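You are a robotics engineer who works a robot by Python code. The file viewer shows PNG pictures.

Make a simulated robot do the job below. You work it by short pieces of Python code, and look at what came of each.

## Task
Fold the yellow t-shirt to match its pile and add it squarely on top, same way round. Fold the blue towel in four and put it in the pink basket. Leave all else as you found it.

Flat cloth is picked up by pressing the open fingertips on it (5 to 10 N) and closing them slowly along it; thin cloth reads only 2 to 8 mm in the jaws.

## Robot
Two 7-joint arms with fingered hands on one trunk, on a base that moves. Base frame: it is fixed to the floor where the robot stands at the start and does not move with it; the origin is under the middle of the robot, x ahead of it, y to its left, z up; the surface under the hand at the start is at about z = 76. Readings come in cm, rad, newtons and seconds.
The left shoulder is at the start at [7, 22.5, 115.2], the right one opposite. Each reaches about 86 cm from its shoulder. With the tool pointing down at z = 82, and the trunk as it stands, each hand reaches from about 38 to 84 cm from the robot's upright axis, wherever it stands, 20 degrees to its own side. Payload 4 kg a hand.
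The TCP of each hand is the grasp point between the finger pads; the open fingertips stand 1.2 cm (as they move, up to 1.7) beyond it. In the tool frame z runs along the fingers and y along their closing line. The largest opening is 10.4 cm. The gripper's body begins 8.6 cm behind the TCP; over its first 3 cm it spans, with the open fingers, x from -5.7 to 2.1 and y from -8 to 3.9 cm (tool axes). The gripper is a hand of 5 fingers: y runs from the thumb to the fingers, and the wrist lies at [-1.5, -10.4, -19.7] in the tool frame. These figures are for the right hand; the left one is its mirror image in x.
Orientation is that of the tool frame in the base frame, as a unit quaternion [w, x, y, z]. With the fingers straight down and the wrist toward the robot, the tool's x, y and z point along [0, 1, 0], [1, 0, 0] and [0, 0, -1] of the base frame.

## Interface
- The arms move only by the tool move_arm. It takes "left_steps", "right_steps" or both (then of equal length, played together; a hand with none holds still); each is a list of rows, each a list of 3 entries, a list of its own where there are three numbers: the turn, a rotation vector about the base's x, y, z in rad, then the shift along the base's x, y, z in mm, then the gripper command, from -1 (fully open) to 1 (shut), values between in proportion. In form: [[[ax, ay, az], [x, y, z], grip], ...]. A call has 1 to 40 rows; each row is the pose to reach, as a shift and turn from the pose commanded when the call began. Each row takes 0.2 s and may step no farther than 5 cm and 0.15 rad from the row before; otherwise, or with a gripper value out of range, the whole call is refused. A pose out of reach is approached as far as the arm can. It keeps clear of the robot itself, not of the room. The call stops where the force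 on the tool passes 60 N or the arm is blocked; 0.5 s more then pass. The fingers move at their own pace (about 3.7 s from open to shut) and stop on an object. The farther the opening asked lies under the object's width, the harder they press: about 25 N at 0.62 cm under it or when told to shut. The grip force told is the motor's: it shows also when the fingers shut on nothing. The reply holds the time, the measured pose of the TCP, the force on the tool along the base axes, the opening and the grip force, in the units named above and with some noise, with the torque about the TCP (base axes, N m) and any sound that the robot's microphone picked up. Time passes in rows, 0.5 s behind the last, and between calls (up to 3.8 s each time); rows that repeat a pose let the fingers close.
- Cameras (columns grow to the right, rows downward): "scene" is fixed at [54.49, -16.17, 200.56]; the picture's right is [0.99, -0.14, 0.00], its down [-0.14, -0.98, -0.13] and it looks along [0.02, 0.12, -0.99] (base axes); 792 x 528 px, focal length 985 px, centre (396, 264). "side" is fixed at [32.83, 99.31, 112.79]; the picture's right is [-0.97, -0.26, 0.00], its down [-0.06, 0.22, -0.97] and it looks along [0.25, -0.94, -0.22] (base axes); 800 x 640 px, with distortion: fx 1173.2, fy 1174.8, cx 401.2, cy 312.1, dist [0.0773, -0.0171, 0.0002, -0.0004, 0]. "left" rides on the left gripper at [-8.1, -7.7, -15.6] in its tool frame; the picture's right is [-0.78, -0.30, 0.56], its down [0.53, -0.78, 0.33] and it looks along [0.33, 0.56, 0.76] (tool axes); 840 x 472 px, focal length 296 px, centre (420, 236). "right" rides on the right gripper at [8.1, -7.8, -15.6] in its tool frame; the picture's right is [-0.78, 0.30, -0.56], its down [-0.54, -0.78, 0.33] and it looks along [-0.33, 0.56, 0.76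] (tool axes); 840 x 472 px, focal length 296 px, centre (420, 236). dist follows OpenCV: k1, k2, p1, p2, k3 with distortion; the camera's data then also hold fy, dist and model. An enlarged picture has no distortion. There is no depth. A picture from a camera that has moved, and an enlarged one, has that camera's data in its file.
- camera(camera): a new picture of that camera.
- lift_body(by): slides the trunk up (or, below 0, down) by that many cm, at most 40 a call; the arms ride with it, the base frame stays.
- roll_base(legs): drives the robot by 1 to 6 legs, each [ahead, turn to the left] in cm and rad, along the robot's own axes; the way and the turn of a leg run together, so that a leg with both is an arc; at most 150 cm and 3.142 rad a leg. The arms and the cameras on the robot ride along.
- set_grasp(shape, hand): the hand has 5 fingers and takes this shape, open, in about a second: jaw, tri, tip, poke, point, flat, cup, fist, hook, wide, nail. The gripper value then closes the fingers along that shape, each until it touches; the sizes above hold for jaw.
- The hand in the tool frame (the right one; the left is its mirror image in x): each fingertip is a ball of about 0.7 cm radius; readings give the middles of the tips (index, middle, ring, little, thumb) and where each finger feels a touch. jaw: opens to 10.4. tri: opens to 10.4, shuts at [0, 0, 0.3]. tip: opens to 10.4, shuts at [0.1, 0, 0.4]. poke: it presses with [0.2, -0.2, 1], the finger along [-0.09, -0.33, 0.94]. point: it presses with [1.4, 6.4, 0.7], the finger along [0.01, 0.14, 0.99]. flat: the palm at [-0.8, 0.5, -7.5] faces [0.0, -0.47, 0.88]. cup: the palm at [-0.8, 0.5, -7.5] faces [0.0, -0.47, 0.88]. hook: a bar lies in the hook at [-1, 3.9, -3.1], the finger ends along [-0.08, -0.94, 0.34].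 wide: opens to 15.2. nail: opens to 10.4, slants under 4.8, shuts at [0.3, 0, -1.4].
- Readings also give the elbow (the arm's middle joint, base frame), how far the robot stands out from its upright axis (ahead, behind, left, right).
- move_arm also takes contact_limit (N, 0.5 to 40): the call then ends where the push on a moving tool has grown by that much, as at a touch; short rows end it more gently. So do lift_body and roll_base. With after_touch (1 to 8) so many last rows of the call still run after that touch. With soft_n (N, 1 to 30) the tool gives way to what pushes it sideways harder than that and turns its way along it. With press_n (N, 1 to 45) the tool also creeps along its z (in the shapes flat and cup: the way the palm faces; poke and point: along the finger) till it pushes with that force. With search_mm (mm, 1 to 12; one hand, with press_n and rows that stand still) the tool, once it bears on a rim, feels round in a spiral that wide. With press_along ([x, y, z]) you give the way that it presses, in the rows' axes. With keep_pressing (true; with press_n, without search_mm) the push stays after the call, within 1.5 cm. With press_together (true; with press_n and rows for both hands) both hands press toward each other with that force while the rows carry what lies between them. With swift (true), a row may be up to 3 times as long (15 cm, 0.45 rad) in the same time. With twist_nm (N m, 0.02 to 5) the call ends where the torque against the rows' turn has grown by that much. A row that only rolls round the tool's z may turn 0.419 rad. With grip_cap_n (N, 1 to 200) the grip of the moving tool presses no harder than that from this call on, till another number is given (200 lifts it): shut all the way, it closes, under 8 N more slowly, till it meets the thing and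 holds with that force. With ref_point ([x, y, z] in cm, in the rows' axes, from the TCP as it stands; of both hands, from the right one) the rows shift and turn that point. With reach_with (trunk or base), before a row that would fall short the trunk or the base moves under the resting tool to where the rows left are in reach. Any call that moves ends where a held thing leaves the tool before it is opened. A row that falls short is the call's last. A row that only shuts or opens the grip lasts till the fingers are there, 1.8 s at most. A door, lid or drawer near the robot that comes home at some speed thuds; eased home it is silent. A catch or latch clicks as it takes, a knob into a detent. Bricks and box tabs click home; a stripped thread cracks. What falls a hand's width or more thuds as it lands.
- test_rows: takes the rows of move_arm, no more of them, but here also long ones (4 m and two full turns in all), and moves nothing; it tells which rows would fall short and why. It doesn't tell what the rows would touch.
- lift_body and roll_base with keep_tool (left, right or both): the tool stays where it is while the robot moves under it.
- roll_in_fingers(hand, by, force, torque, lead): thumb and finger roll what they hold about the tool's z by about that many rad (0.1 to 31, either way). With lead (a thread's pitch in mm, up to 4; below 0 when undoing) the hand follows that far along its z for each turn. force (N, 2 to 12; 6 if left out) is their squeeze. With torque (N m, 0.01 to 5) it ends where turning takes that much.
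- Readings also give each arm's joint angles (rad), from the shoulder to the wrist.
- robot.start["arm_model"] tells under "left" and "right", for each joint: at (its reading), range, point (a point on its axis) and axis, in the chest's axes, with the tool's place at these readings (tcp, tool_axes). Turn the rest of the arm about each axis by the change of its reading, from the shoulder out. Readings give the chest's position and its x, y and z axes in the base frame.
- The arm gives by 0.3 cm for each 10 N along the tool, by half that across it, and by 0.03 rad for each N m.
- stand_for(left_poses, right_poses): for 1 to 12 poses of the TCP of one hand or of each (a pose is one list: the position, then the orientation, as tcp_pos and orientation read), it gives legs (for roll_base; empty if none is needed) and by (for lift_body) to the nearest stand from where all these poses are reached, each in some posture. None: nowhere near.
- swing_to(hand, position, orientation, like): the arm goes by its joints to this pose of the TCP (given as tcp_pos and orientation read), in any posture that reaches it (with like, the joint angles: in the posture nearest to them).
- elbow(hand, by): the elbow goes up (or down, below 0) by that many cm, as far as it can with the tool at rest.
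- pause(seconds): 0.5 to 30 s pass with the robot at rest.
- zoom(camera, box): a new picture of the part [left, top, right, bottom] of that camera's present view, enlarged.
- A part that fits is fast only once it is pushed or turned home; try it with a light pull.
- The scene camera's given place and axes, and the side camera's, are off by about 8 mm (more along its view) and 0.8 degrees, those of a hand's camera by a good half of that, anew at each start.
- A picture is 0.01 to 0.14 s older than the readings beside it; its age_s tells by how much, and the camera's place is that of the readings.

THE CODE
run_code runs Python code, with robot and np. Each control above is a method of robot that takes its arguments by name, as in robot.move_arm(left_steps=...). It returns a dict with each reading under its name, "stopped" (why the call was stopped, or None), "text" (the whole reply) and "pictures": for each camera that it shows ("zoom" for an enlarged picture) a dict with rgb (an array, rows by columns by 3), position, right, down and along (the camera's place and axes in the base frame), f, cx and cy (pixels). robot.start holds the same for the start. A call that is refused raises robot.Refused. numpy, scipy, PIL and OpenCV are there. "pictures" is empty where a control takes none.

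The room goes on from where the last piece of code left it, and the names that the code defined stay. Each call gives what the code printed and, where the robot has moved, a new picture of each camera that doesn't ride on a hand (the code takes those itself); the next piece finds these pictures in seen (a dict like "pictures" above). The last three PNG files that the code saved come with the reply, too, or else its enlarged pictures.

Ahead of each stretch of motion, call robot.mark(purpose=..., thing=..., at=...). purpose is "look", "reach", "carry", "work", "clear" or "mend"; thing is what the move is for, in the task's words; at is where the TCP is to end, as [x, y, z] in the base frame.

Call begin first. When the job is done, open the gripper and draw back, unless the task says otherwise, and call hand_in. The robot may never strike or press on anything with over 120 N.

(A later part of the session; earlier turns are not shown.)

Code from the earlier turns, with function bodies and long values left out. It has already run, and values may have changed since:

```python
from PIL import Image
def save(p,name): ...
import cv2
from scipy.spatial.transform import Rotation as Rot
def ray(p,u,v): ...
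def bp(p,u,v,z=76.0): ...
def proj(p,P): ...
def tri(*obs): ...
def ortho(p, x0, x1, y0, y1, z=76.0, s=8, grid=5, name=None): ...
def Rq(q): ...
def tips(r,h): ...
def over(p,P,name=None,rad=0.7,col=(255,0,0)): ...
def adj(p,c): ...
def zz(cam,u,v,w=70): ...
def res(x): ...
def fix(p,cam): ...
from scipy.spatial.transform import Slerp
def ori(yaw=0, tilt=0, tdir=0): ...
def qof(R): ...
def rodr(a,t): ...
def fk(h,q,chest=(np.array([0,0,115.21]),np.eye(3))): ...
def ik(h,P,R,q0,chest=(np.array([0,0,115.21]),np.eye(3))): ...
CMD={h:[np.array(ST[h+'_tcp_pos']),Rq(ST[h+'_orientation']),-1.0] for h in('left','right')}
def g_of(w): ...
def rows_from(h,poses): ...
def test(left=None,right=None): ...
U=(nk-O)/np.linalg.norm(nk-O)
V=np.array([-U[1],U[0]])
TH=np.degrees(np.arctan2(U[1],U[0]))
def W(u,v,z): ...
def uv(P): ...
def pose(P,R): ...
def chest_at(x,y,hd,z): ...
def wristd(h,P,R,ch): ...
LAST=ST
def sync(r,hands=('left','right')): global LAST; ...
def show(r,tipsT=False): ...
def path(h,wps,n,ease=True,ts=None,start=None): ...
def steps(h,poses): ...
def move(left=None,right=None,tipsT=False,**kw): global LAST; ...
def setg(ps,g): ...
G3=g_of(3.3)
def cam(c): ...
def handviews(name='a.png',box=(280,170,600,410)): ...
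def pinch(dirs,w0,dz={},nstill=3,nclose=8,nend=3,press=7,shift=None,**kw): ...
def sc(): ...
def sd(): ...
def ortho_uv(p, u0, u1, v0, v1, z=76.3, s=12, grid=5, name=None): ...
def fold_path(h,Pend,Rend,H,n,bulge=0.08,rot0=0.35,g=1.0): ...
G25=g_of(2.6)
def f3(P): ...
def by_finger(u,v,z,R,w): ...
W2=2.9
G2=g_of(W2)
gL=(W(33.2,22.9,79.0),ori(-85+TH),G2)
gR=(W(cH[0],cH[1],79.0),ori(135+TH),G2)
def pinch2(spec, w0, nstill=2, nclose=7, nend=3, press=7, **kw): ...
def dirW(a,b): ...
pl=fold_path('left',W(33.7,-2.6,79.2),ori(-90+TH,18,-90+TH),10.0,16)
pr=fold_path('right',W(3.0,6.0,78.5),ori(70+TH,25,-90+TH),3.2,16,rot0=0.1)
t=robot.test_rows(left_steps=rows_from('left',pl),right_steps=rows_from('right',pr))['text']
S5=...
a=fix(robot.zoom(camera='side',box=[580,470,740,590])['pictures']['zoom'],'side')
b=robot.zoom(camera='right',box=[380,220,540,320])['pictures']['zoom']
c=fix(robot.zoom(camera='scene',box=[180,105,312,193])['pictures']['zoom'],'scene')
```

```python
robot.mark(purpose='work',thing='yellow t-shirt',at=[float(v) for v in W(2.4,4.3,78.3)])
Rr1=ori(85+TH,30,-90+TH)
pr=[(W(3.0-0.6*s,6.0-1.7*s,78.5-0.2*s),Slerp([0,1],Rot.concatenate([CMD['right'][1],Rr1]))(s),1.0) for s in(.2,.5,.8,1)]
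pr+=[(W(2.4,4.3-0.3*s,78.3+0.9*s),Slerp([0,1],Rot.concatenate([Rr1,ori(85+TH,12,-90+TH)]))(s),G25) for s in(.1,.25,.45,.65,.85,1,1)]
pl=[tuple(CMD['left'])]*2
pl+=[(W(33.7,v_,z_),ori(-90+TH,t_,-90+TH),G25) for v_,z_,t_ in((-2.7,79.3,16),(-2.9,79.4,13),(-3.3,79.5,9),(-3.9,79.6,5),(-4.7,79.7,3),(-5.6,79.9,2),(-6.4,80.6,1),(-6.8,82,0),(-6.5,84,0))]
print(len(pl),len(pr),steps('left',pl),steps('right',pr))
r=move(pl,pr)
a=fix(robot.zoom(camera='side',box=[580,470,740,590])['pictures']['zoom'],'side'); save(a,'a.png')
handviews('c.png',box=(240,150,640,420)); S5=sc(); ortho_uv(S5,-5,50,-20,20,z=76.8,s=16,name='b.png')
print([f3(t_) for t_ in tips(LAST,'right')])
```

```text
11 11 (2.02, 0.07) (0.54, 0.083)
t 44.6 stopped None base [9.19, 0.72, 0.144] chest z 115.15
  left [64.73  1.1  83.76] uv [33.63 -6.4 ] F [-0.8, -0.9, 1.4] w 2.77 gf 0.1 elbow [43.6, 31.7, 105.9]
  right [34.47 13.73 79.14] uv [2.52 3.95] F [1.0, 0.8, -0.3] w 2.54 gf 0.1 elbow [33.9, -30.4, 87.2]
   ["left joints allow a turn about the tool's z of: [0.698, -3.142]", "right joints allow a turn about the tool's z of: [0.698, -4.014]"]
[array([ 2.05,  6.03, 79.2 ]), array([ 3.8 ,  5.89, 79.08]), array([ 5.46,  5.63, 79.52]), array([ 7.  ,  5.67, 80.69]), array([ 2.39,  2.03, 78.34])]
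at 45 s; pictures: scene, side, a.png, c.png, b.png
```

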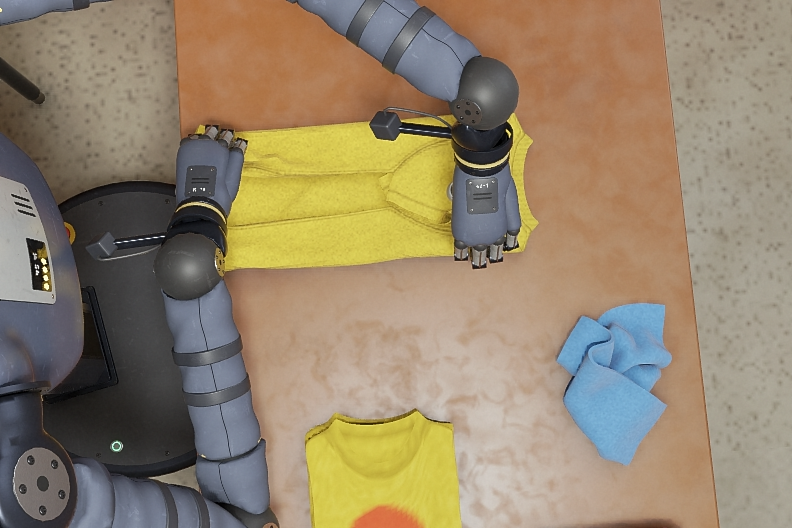

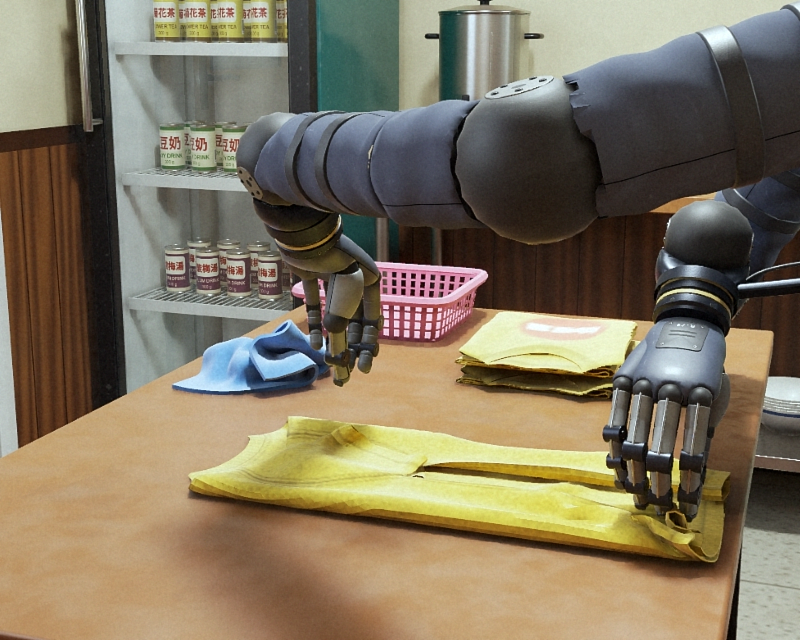

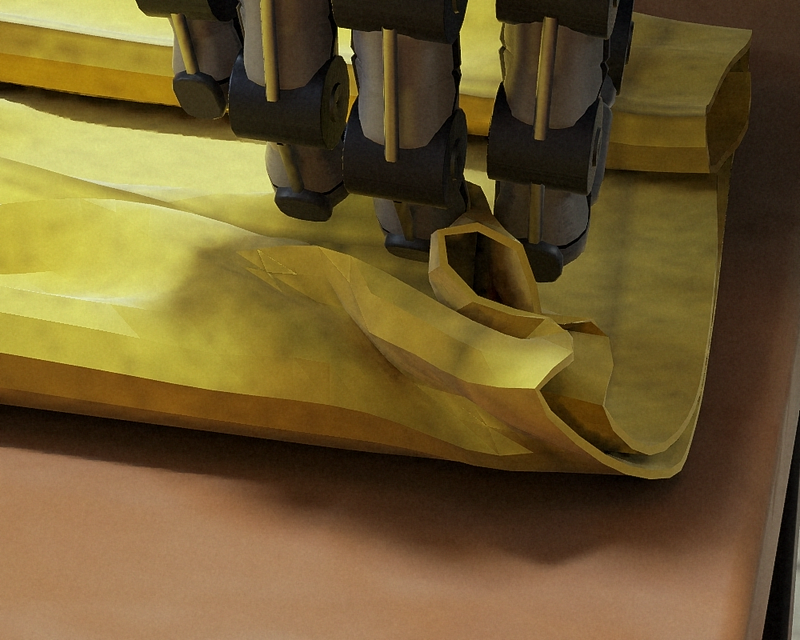

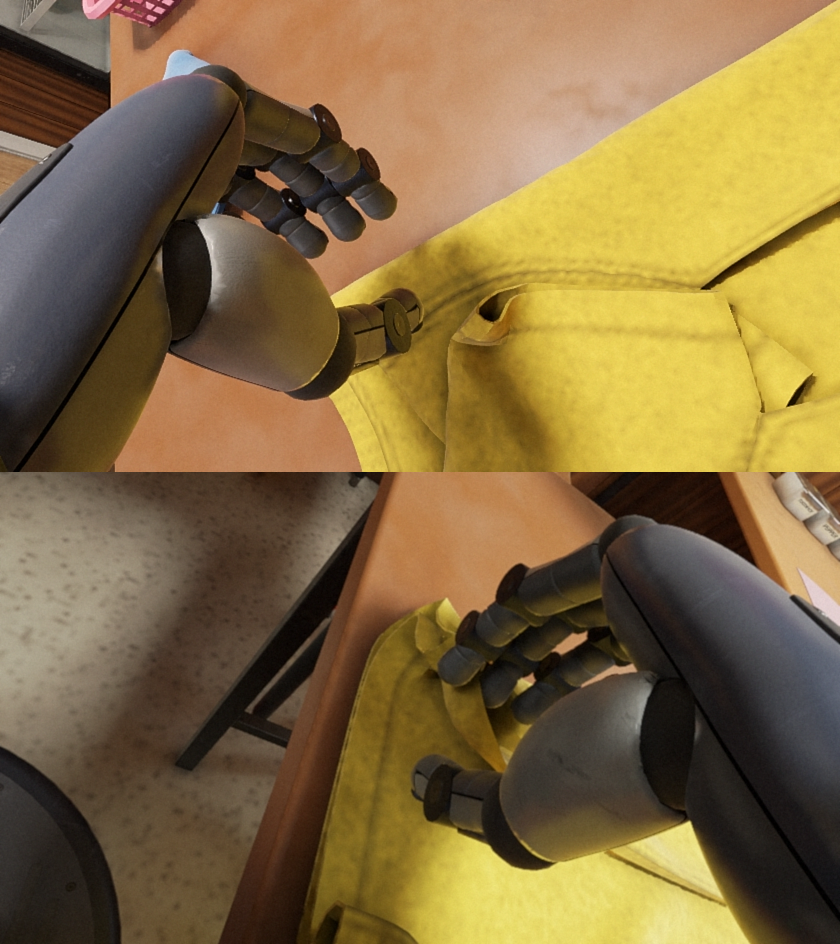

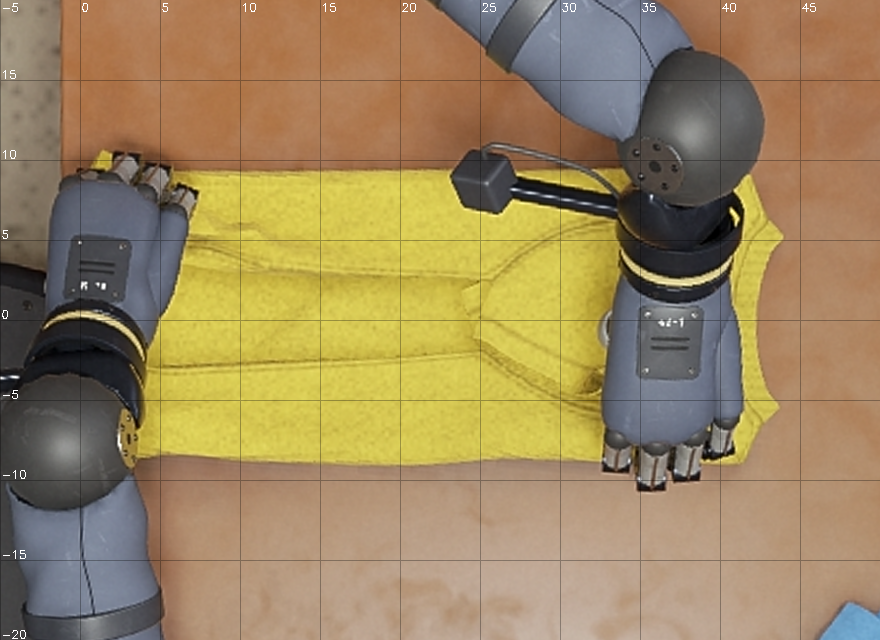

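```python
b=robot.zoom(camera='right',box=[400,195,540,305])['pictures']['zoom']
c=fix(robot.zoom(camera='scene',box=[180,105,312,193])['pictures']['zoom'],'scene')
d=robot.camera(camera='left')['pictures']['left']
def epi(src,px,dst,im,col,zr=(76,81.1,1)):
    for z_ in np.arange(*zr):
        X=bp(src,*px,z_); q=proj(dst,X)
        if not np.any(np.isnan(q)): cv2.circle(im,(int(q[0]),int(q[1])),3,col,-1); cv2.putText(im,'%d'%z_,(int(q[0])+3,int(q[1])-3),0,.35,col,1)
imb=np.ascontiguousarray(b['rgb']).astype(np.uint8).copy(); imc=np.ascontiguousarray(c['rgb']).astype(np.uint8).copy()
for px,col in(((470,228),(255,0,0)),((570,365),(0,0,255)),((600,322),(0,255,0)),((478,185),(255,0,255))):
    epi(a,px,b,imb,col); epi(a,px,c,imc,col); print(px,[f3(bp(a,*px,z_)) for z_ in(77,78,79,80)])
Image.fromarray(imb).save('a.png'); Image.fromarray(imc).save('b.png'); save(d,'c.png')
```

```text
(470, 228) [array([ 3.45,  1.51, 77.  ]), array([ 3.21,  3.97, 78.  ]), array([ 2.96,  6.42, 79.  ]), array([ 2.71,  8.88, 80.  ])]
(570, 365) [array([ 1.43,  6.26, 77.  ]), array([ 1.24,  8.58, 78.  ]), array([ 1.05, 10.91, 79.  ]), array([ 0.86, 13.23, 80.  ])]
(600, 322) [array([ 1.18,  4.52, 77.  ]), array([ 1.  ,  6.89, 78.  ]), array([ 0.81,  9.26, 79.  ]), array([ 0.63, 11.64, 80.  ])]
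(478, 185) [array([ 3.55, -0.3 , 77.  ]), array([ 3.3,  2.2, 78. ]), array([ 3.05,  4.71, 79.  ]), array([ 2.8 ,  7.21, 80.  ])]
at 45 s; pictures: a.png, b.png, c.png
```

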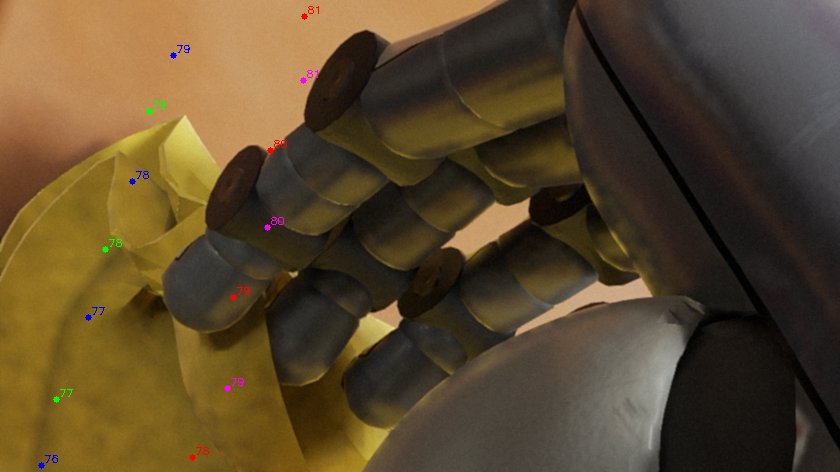

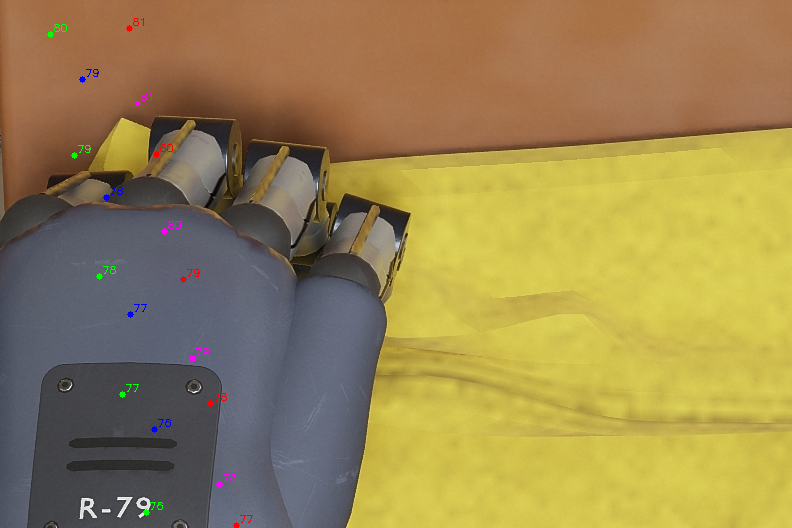

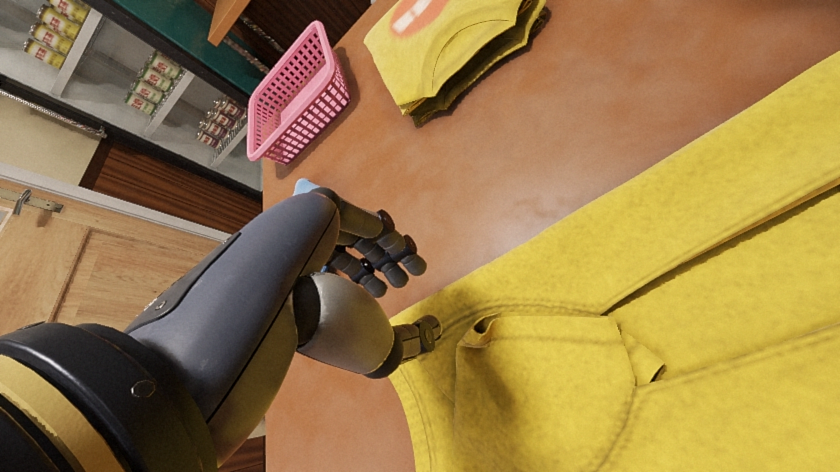

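```python
robot.mark(purpose='mend',thing='yellow t-shirt',at=[float(v) for v in W(2.4,7,82)])
pr=path('right',[(W(2.4,4.1,81.5),ori(87+TH,6,-90+TH),G3),(W(2.4,7.0,82.3),ori(90+TH),G3)],7)
r=move(None,pr)
a=fix(robot.zoom(camera='side',box=[580,470,740,590])['pictures']['zoom'],'side'); save(a,'a.png')
b=robot.zoom(camera='right',box=[340,230,540,350])['pictures']['zoom']; save(b,'b.png')
```

```text
t 46.4 stopped None base [9.19, 0.72, 0.144] chest z 115.15
  left [64.75  1.08 83.73] uv [33.65 -6.42] F [-0.4, -0.7, 1.2] w 2.77 gf 0.1 elbow [43.6, 31.6, 105.9]
  right [34.74 16.7  82.14] uv [2.57 6.93] F [0.5, 1.0, -1.0] w 3.16 gf 0.1 elbow [39.1, -21.7, 88.8]
   ["right joints allow a turn about the tool's z of: [1.047, -1.92]"]
at 46 s; pictures: scene, side, a.png, b.png
```

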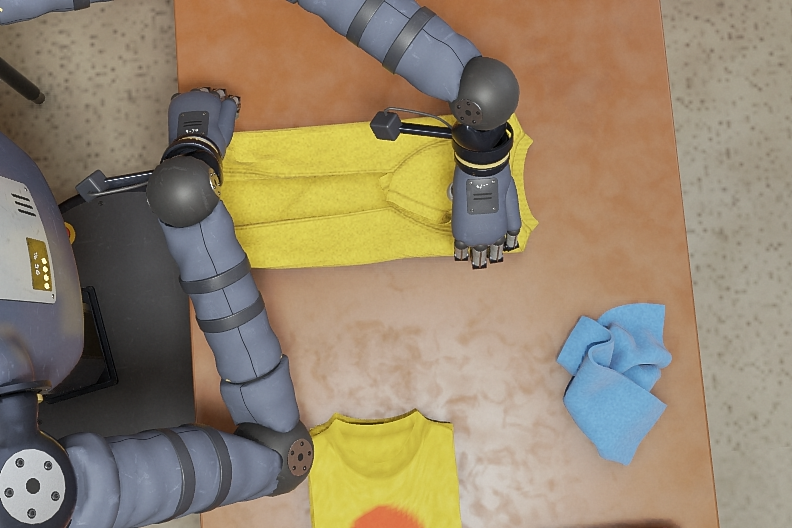

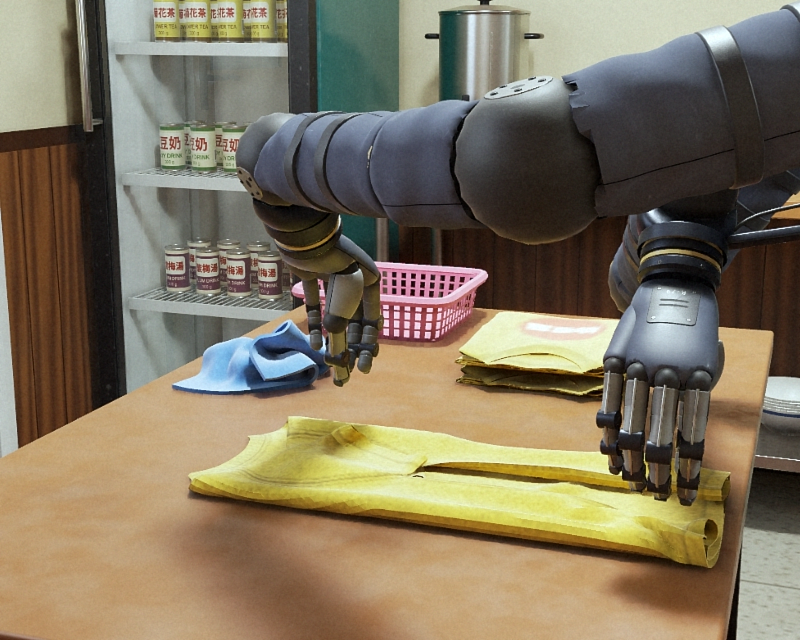

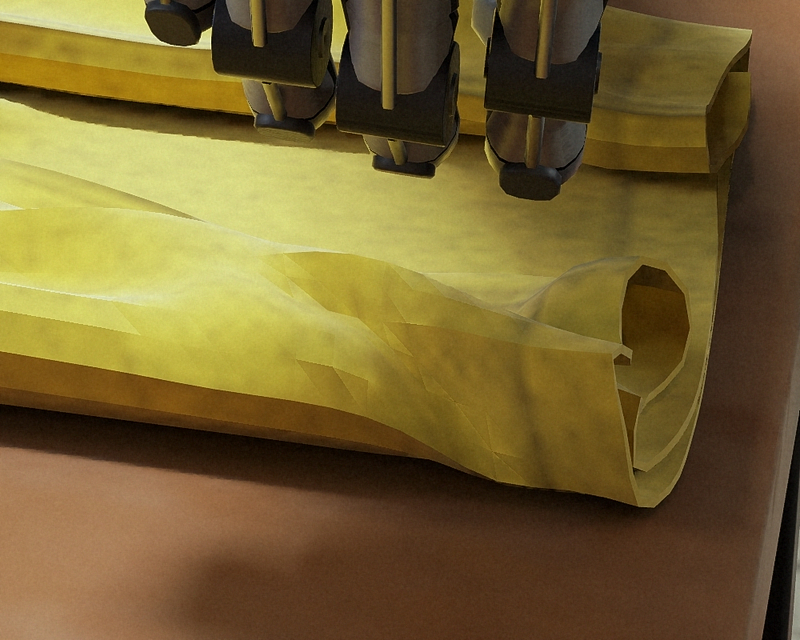

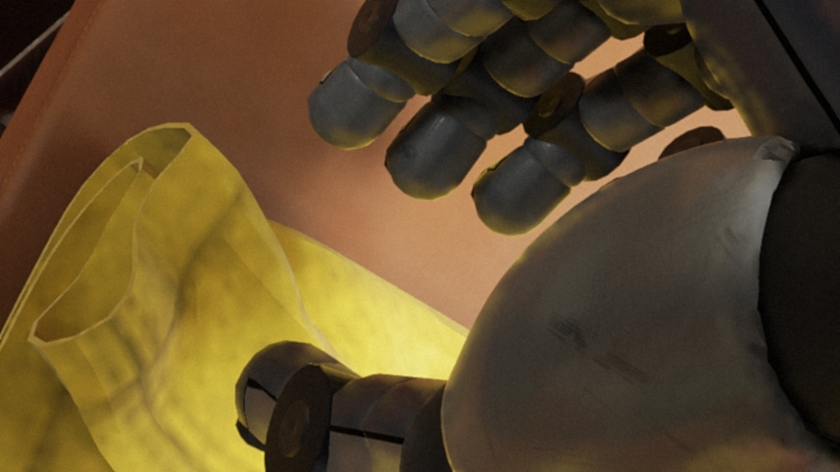

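```python
for pa,pb in(((618,350),(190,125)),((675,275),(35,340)),((640,470),(143,160))):
    X,e=tri((a,*pa),(b,*pb)); print(f3(X),e)
print([f3(bp(a,645,506,z_)) for z_ in(76.1,76.5,77)])
Image.fromarray(np.hstack([ortho_uv(cam('right'),-4,14,-6,14,z=z_,s=25,grid=2) for z_ in(77,78)])).save('a.png')
```

```text
[ 0.59  9.16 78.58] [0.05, 0.05]
[ 0.04  4.5  77.86] [0.11, 0.11]
[ 0.39  8.88 76.74] [0.23, 0.23]
[array([ 0.07,  8.79, 76.1 ]), array([ 0.01,  9.67, 76.5 ]), array([-0.06, 10.77, 77.  ])]
at 46 s; pictures: a.png
```

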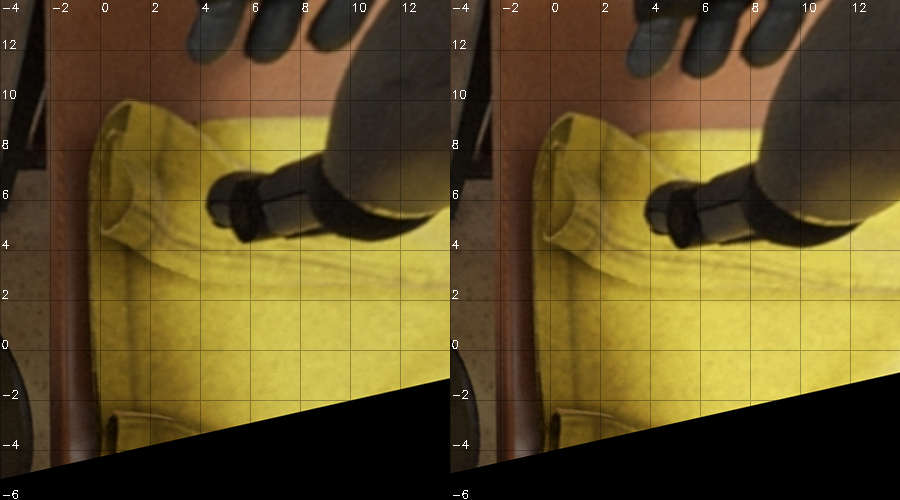

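```python
robot.mark(purpose='reach',thing='yellow t-shirt',at=[float(v) for v in W(40.4,-7,80)])
r=robot.lift_body(by=10,keep_tool='both'); sync(r); show(r)
RLs=ori(-14+TH,10,90+TH); RRs=ori(14+TH,10,-90+TH)
gL=(W(40.3,7.0,80.3),RLs,G3); gR=(W(40.2,-7.0,80.3),RRs,G3)
pl=setg(path('left',[(W(38,5,85),ori(-45+TH,5,90+TH),G3),gL],18,ts=[.5,1]),G3)
pr=setg(path('right',[(W(14,-6,86),ori(60+TH),G3),(W(34,-8,84),ori(22+TH,8,-90+TH),G3),gR],18,ts=[.4,.76,1]),G3)
print(steps('left',pl),steps('right',pr)); 
print(robot.test_rows(left_steps=rows_from('left',pl),right_steps=rows_from('right',pr))['text'])
eL=(W(2.5,7,79.5),ori(-20+TH,14,135+TH),1); eR=(W(2.5,-7,79.5),ori(20+TH,14,-135+TH),1)
mL=(W(21,7,94),RLs,1); mR=(W(21,-7,94),RRs,1)
print(robot.test_rows(left_steps=rows_from('left',[pl[8],gL,mL,eL]),right_steps=rows_from('right',[pr[8],gR,mR,eR]))['text'])
```

```text
t 48.4 stopped None base [9.19, 0.72, 0.144] chest z 125.04
  left [64.76  1.06 83.66] uv [33.66 -6.44] F [0.5, 1.3, 1.5] w 2.77 gf 0.1 elbow [42.5, 28.7, 111.4]
  right [34.71 16.71 82.06] uv [2.54 6.94] F [0.4, 1.0, -0.3] w 3.16 gf 0.1 elbow [35.9, -24.4, 96.8]
(1.7, 0.112) (4.54, 0.133)
every row is in reach
left fingertips at the last pose, as now bent (base frame): [[74.2, 12.7, 80.2], [74.6, 14.3, 79.9], [75.1, 16.0, 80.0], [75.9, 17.5, 81.0], [70.4, 14.6, 80.0]]
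right fingertips at the last pose, as now bent (base frame): [[73.5, 1.0, 80.2], [73.7, -0.6, 79.9], [74.1, -2.3, 80.0], [74.5, -4.0, 81.0], [68.9, -0.3, 80.0]]
every row is in reach
left fingertips at the last pose, as now bent (base frame): [[36.4, 15.4, 79.8], [37.0, 16.9, 79.6], [37.6, 18.5, 79.8], [38.4, 20.0, 80.8], [32.9, 17.6, 78.9]]
right fingertips at the last pose, as now bent (base frame): [[35.8, 4.0, 79.8], [36.2, 2.4, 79.6], [36.7, 0.7, 79.9], [37.1, -0.8, 80.9], [31.4, 2.2, 78.8]]
at 48 s; pictures: scene, side
```

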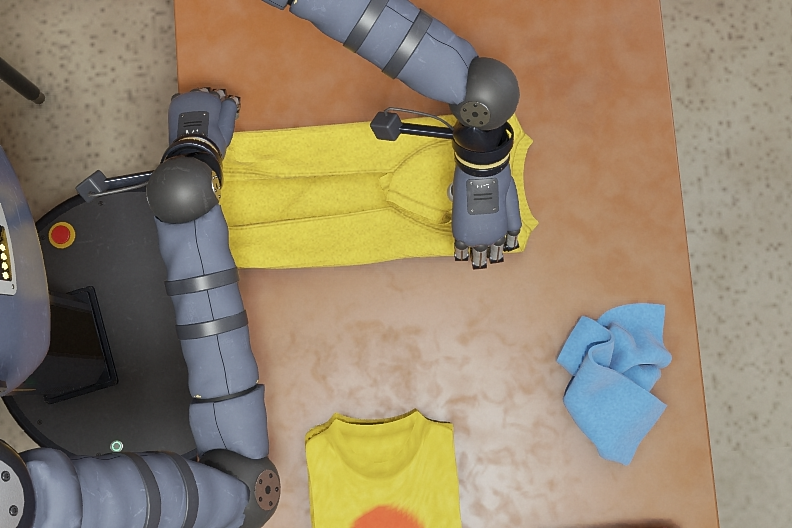

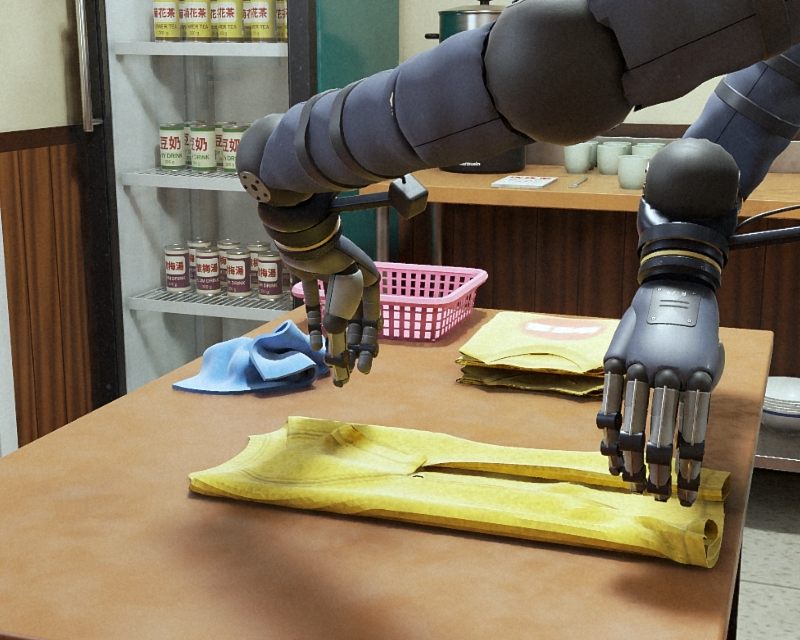

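```python
r=move(pl,pr)
a=cam('left'); b=cam('right')
Image.fromarray(np.hstack([ortho_uv(a,30,48,-4,14,z=76.6,s=28,grid=2),ortho_uv(b,30,48,-14,4,z=76.6,s=28,grid=2)])).save('a.png'); S6=sc(); ortho_uv(S6,-5,50,-20,20,z=76.8,s=16,name='b.png')
for h in('left','right'): print([f3(t_) for t_ in tips(r,h)])
handviews('c.png',box=(240,150,640,420));
```

```text
t 52.5 stopped None base [9.19, 0.72, 0.144] chest z 125.22
  left [72.42 13.99 80.41] uv [40.34  7.03] F [-1.3, -0.1, 1.2] w 3.35 gf 0.1 elbow [39.4, 37.8, 111.4]
  right [71.27 -0.04 80.33] uv [40.24 -7.05] F [-0.3, 1.5, 0.3] w 3.16 gf 0.0 elbow [38.2, -27.9, 99.2]
   ["left joints allow a turn about the tool's z of: [0.0, -1.745]", "right joints allow a turn about the tool's z of: [1.92, -1.745]"]
[array([42.43,  5.85, 80.21]), array([42.84,  7.49, 79.98]), array([43.35,  9.08, 80.05]), array([43.81, 10.65, 81.02]), array([38.07,  7.5 , 79.96])]
[array([42.39, -5.87, 80.14]), array([42.76, -7.45, 79.84]), array([43.26, -9.18, 80.  ]), array([ 43.77, -10.72,  80.84]), array([37.9 , -7.61, 79.96])]
at 52 s; pictures: scene, side, a.png, b.png, c.png
```

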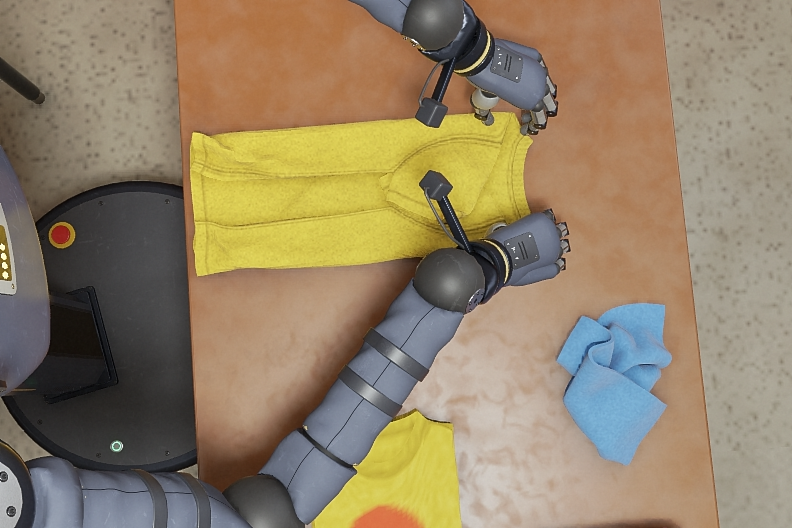

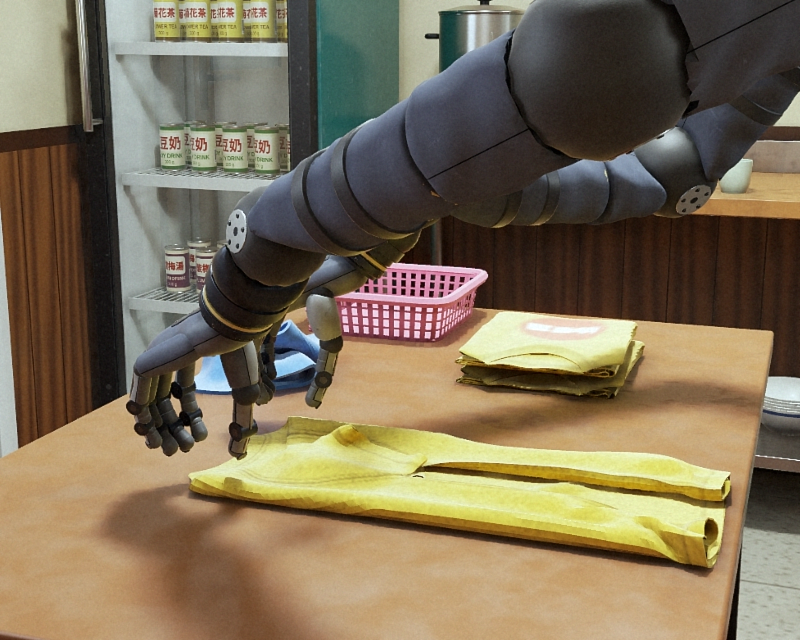

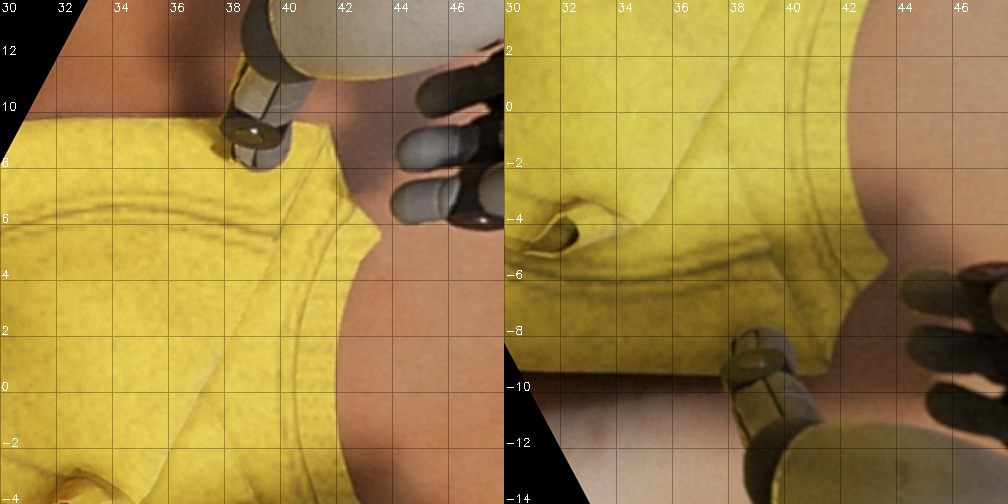

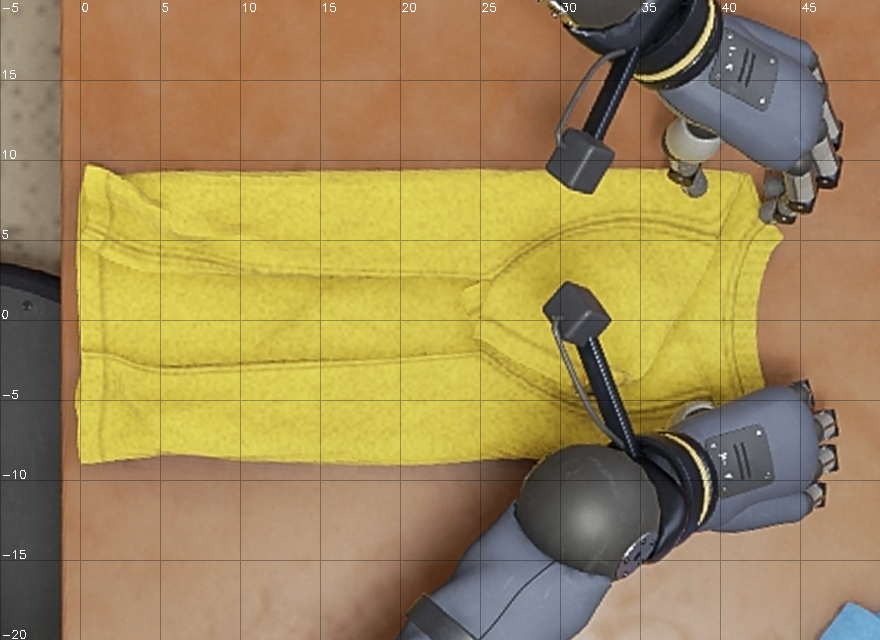

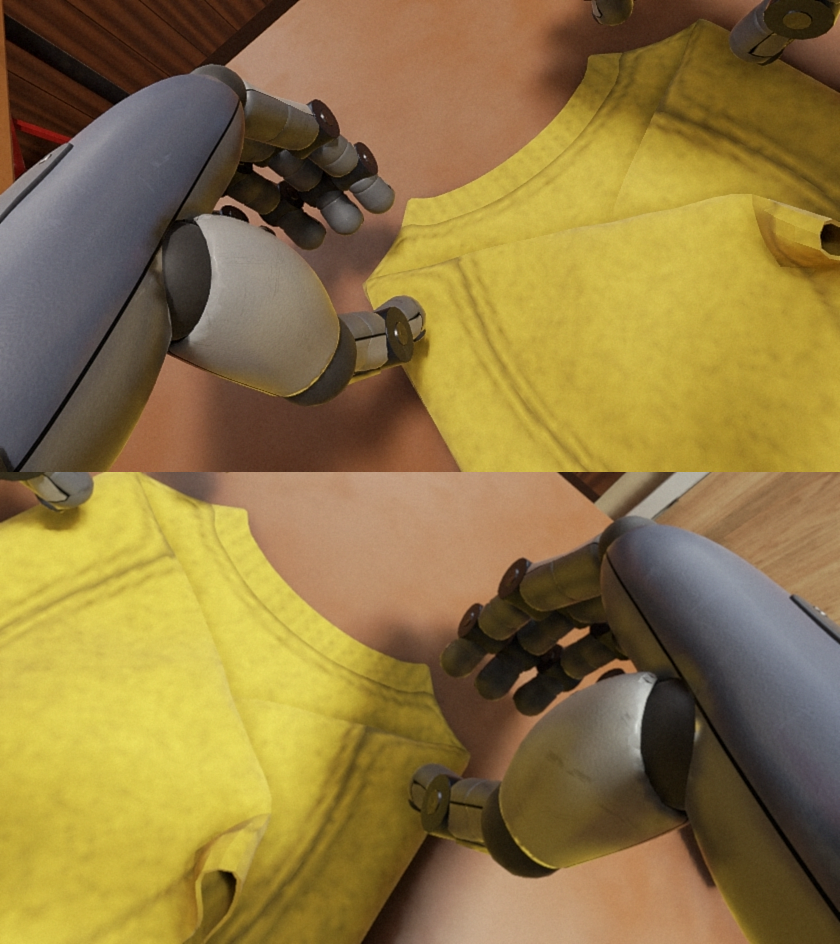

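```python
def lean(t,d): a_=np.radians(d); return Rot.from_rotvec(np.array([-np.sin(a_),np.cos(a_),0])*np.radians(t))
RLs=lean(4.5,TH)*ori(-14+TH,7.5,90+TH); RRs=lean(4.5,TH)*ori(14+TH,7.5,-90+TH)
pl=path('left',[(W(39.8,7.0,78.4),RLs,G3),(W(39.75,7.0,77.45),RLs,G3)],5,ts=[.5,1]); pr=path('right',[(W(39.7,-6.8,78.4),RRs,G3),(W(39.65,-6.8,77.5),RRs,G3)],5,ts=[.5,1])
r=move(pl,pr)
r=pinch2({'left':(dirW(-0.97,0.24),1.9),'right':(dirW(-0.97,-0.24),1.9)},3.3,nstill=3,nclose=8)
handviews(); S5=sc(); ortho_uv(S5,-5,50,-20,20,z=76.8,s=16,name='b.png');
```

```text
t 53.8 stopped None base [9.19, 0.72, 0.144] chest z 125.22
  left [71.86 14.04 77.53] uv [39.78  7.03] F [-0.1, 0.5, 0.2] w 3.35 gf 0.1 elbow [40.0, 35.6, 110.5]
  right [70.69  0.29 77.65] uv [39.64 -6.77] F [0.2, 0.6, 0.5] w 3.16 gf 0.1 elbow [38.9, -26.3, 99.3]
   ["left joints allow a turn about the tool's z of: [0.0, -1.396]", "right joints allow a turn about the tool's z of: [1.571, -1.571]"]
t 57.1 stopped None base [9.19, 0.72, 0.144] chest z 125.22
  left [70.08 14.38 77.32] uv [37.98  7.24] F [1.0, -1.3, 7.6] w 0.74 gf 24.9 elbow [39.1, 37.2, 110.31]
    tips [[-0.66, 1.28, 0.41], [0.97, 0.96, 0.24], [2.78, 0.58, -0.03], [4.3, 0.78, -1.17], [-0.18, -0.19, -0.14]]
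  right [68.91  0.12 77.34] uv [37.87 -7.07] F [2.1, 1.1, 6.9] w 0.66 gf 25.2 elbow [37.6, -27.1, 98.6]
    tips [[0.82, 1.13, 0.37], [-1.07, 1.04, 0.36], [-2.88, 0.69, 0.13], [-4.33, 0.77, -1.25], [0.38, 0.14, -0.06]]
   ["left joints allow a turn about the tool's z of: [0.0, -1.571]", "right joints allow a turn about the tool's z of: [1.745, -1.745]"]
at 58 s; pictures: scene, side, a.png, b.png
```

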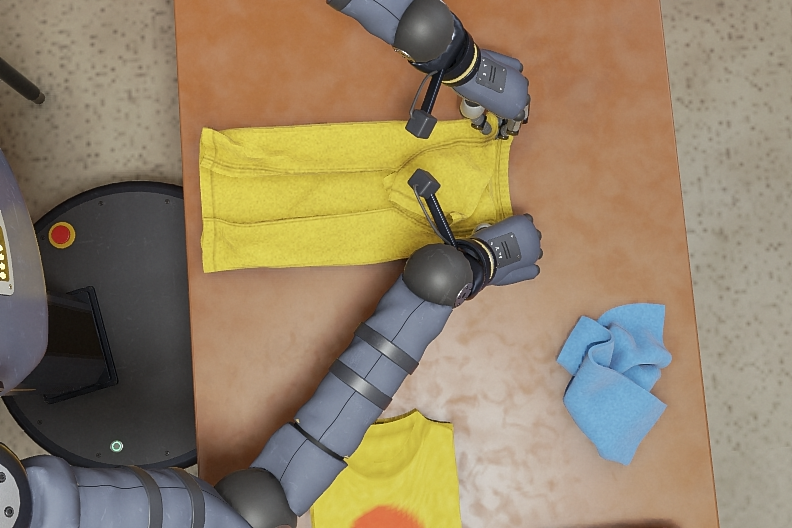

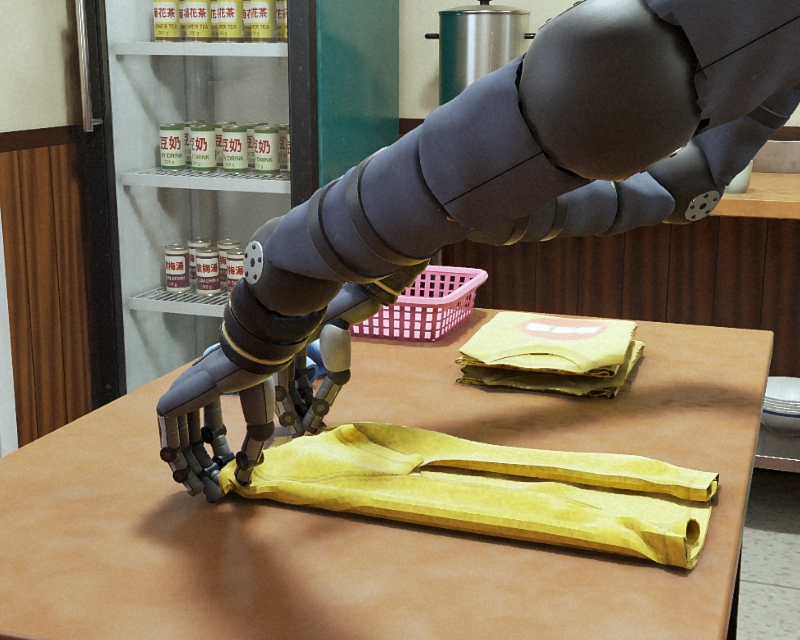

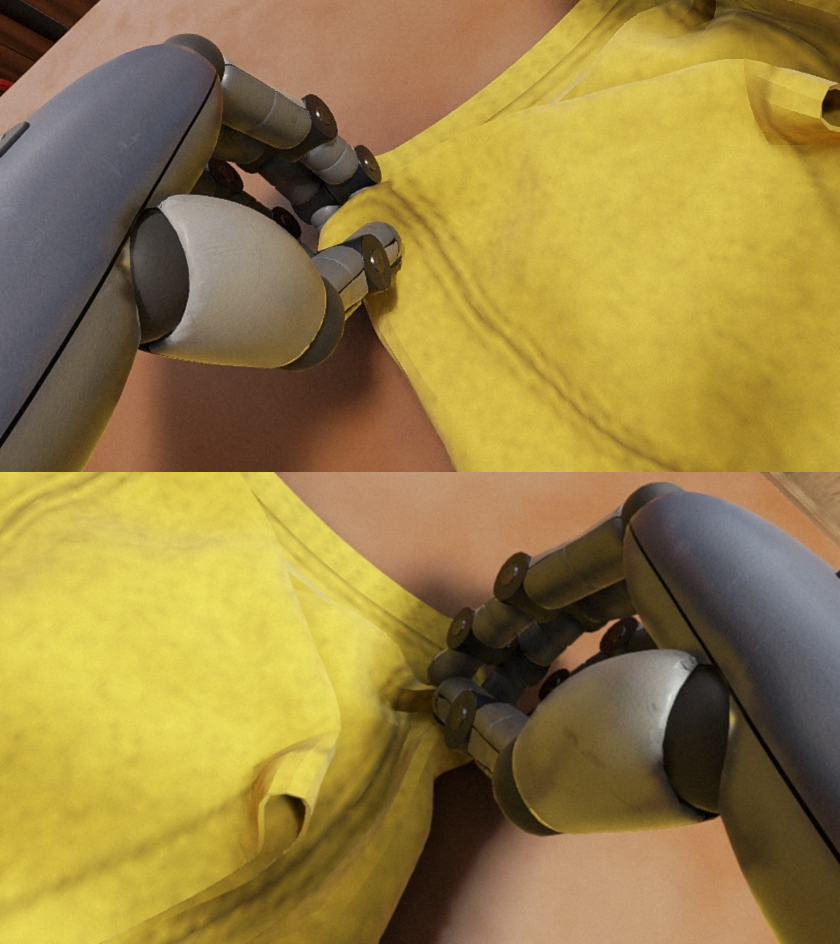

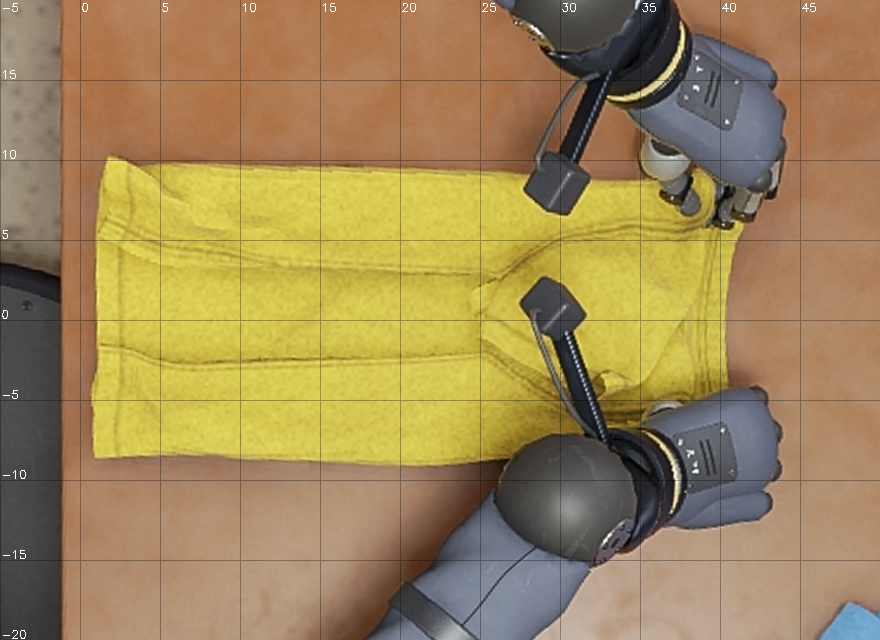

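```python
pl=fold_path('left',W(4.6,7.8,79.9),ori(-16+TH,16,145+TH),14.6,22,bulge=0.12,rot0=0.3)
pr=fold_path('right',W(4.2,-6.5,79.9),ori(16+TH,16,-145+TH),14.6,22,bulge=0.12,rot0=0.3)
print(steps('left',pl),steps('right',pr)); t=robot.test_rows(left_steps=rows_from('left',pl),right_steps=rows_from('right',pr))['text']; print(t)
if t.startswith('every'):
    robot.mark(purpose='work',thing='yellow t-shirt',at=[float(v) for v in pr[-1][0]])
    r=move(pl,pr)
    handviews(box=(200,110,700,440)); S5=sc(); ortho_uv(S5,-8,35,-18,18,z=77.5,s=20,name='b.png')
    save(robot.zoom(camera='side',box=[400,400,780,620])['pictures']['zoom'],'c.png')
```

```text
(2.57, 0.026) (2.58, 0.026)
every row is in reach
left fingertips at the last pose, as now bent (base frame): [[37.8, 16.5, 79.6], [38.0, 18.1, 79.5], [38.3, 20.0, 79.5], [38.7, 21.5, 80.5], [36.5, 17.4, 79.7]]
right fingertips at the last pose, as now bent (base frame): [[35.9, 4.6, 79.5], [36.2, 2.2, 79.4], [36.2, 0.5, 79.4], [36.5, -1.1, 80.5], [35.2, 3.6, 79.7]]
t 59.4 stopped stopped in row 4 (right hand): the held thing left the tool; the commanded pose is now the measured one base [9.19, 0.72, 0.144] chest z 125.21
  left [66.66 14.79 81.4 ] uv [34.54  7.4 ] F [1.0, 0.8, -1.1] w 0.43 gf 11.3 elbow [37.5, 41.4, 112.0]
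  right [65.52  0.3  81.39] uv [34.48 -7.14] F [1.3, 0.4, -0.1] w 0.0 gf 25.2 elbow [36.4, -28.9, 98.3]
   ["left joints allow a turn about the tool's z of: [0.175, -2.094]", "right joints allow a turn about the tool's z of: [2.269, -2.269]", 'stopped in row 4 (right hand): the held thing left the tool; the commanded pose is now the measured one']
at 60 s; pictures: scene, side, a.png, b.png, c.png
```

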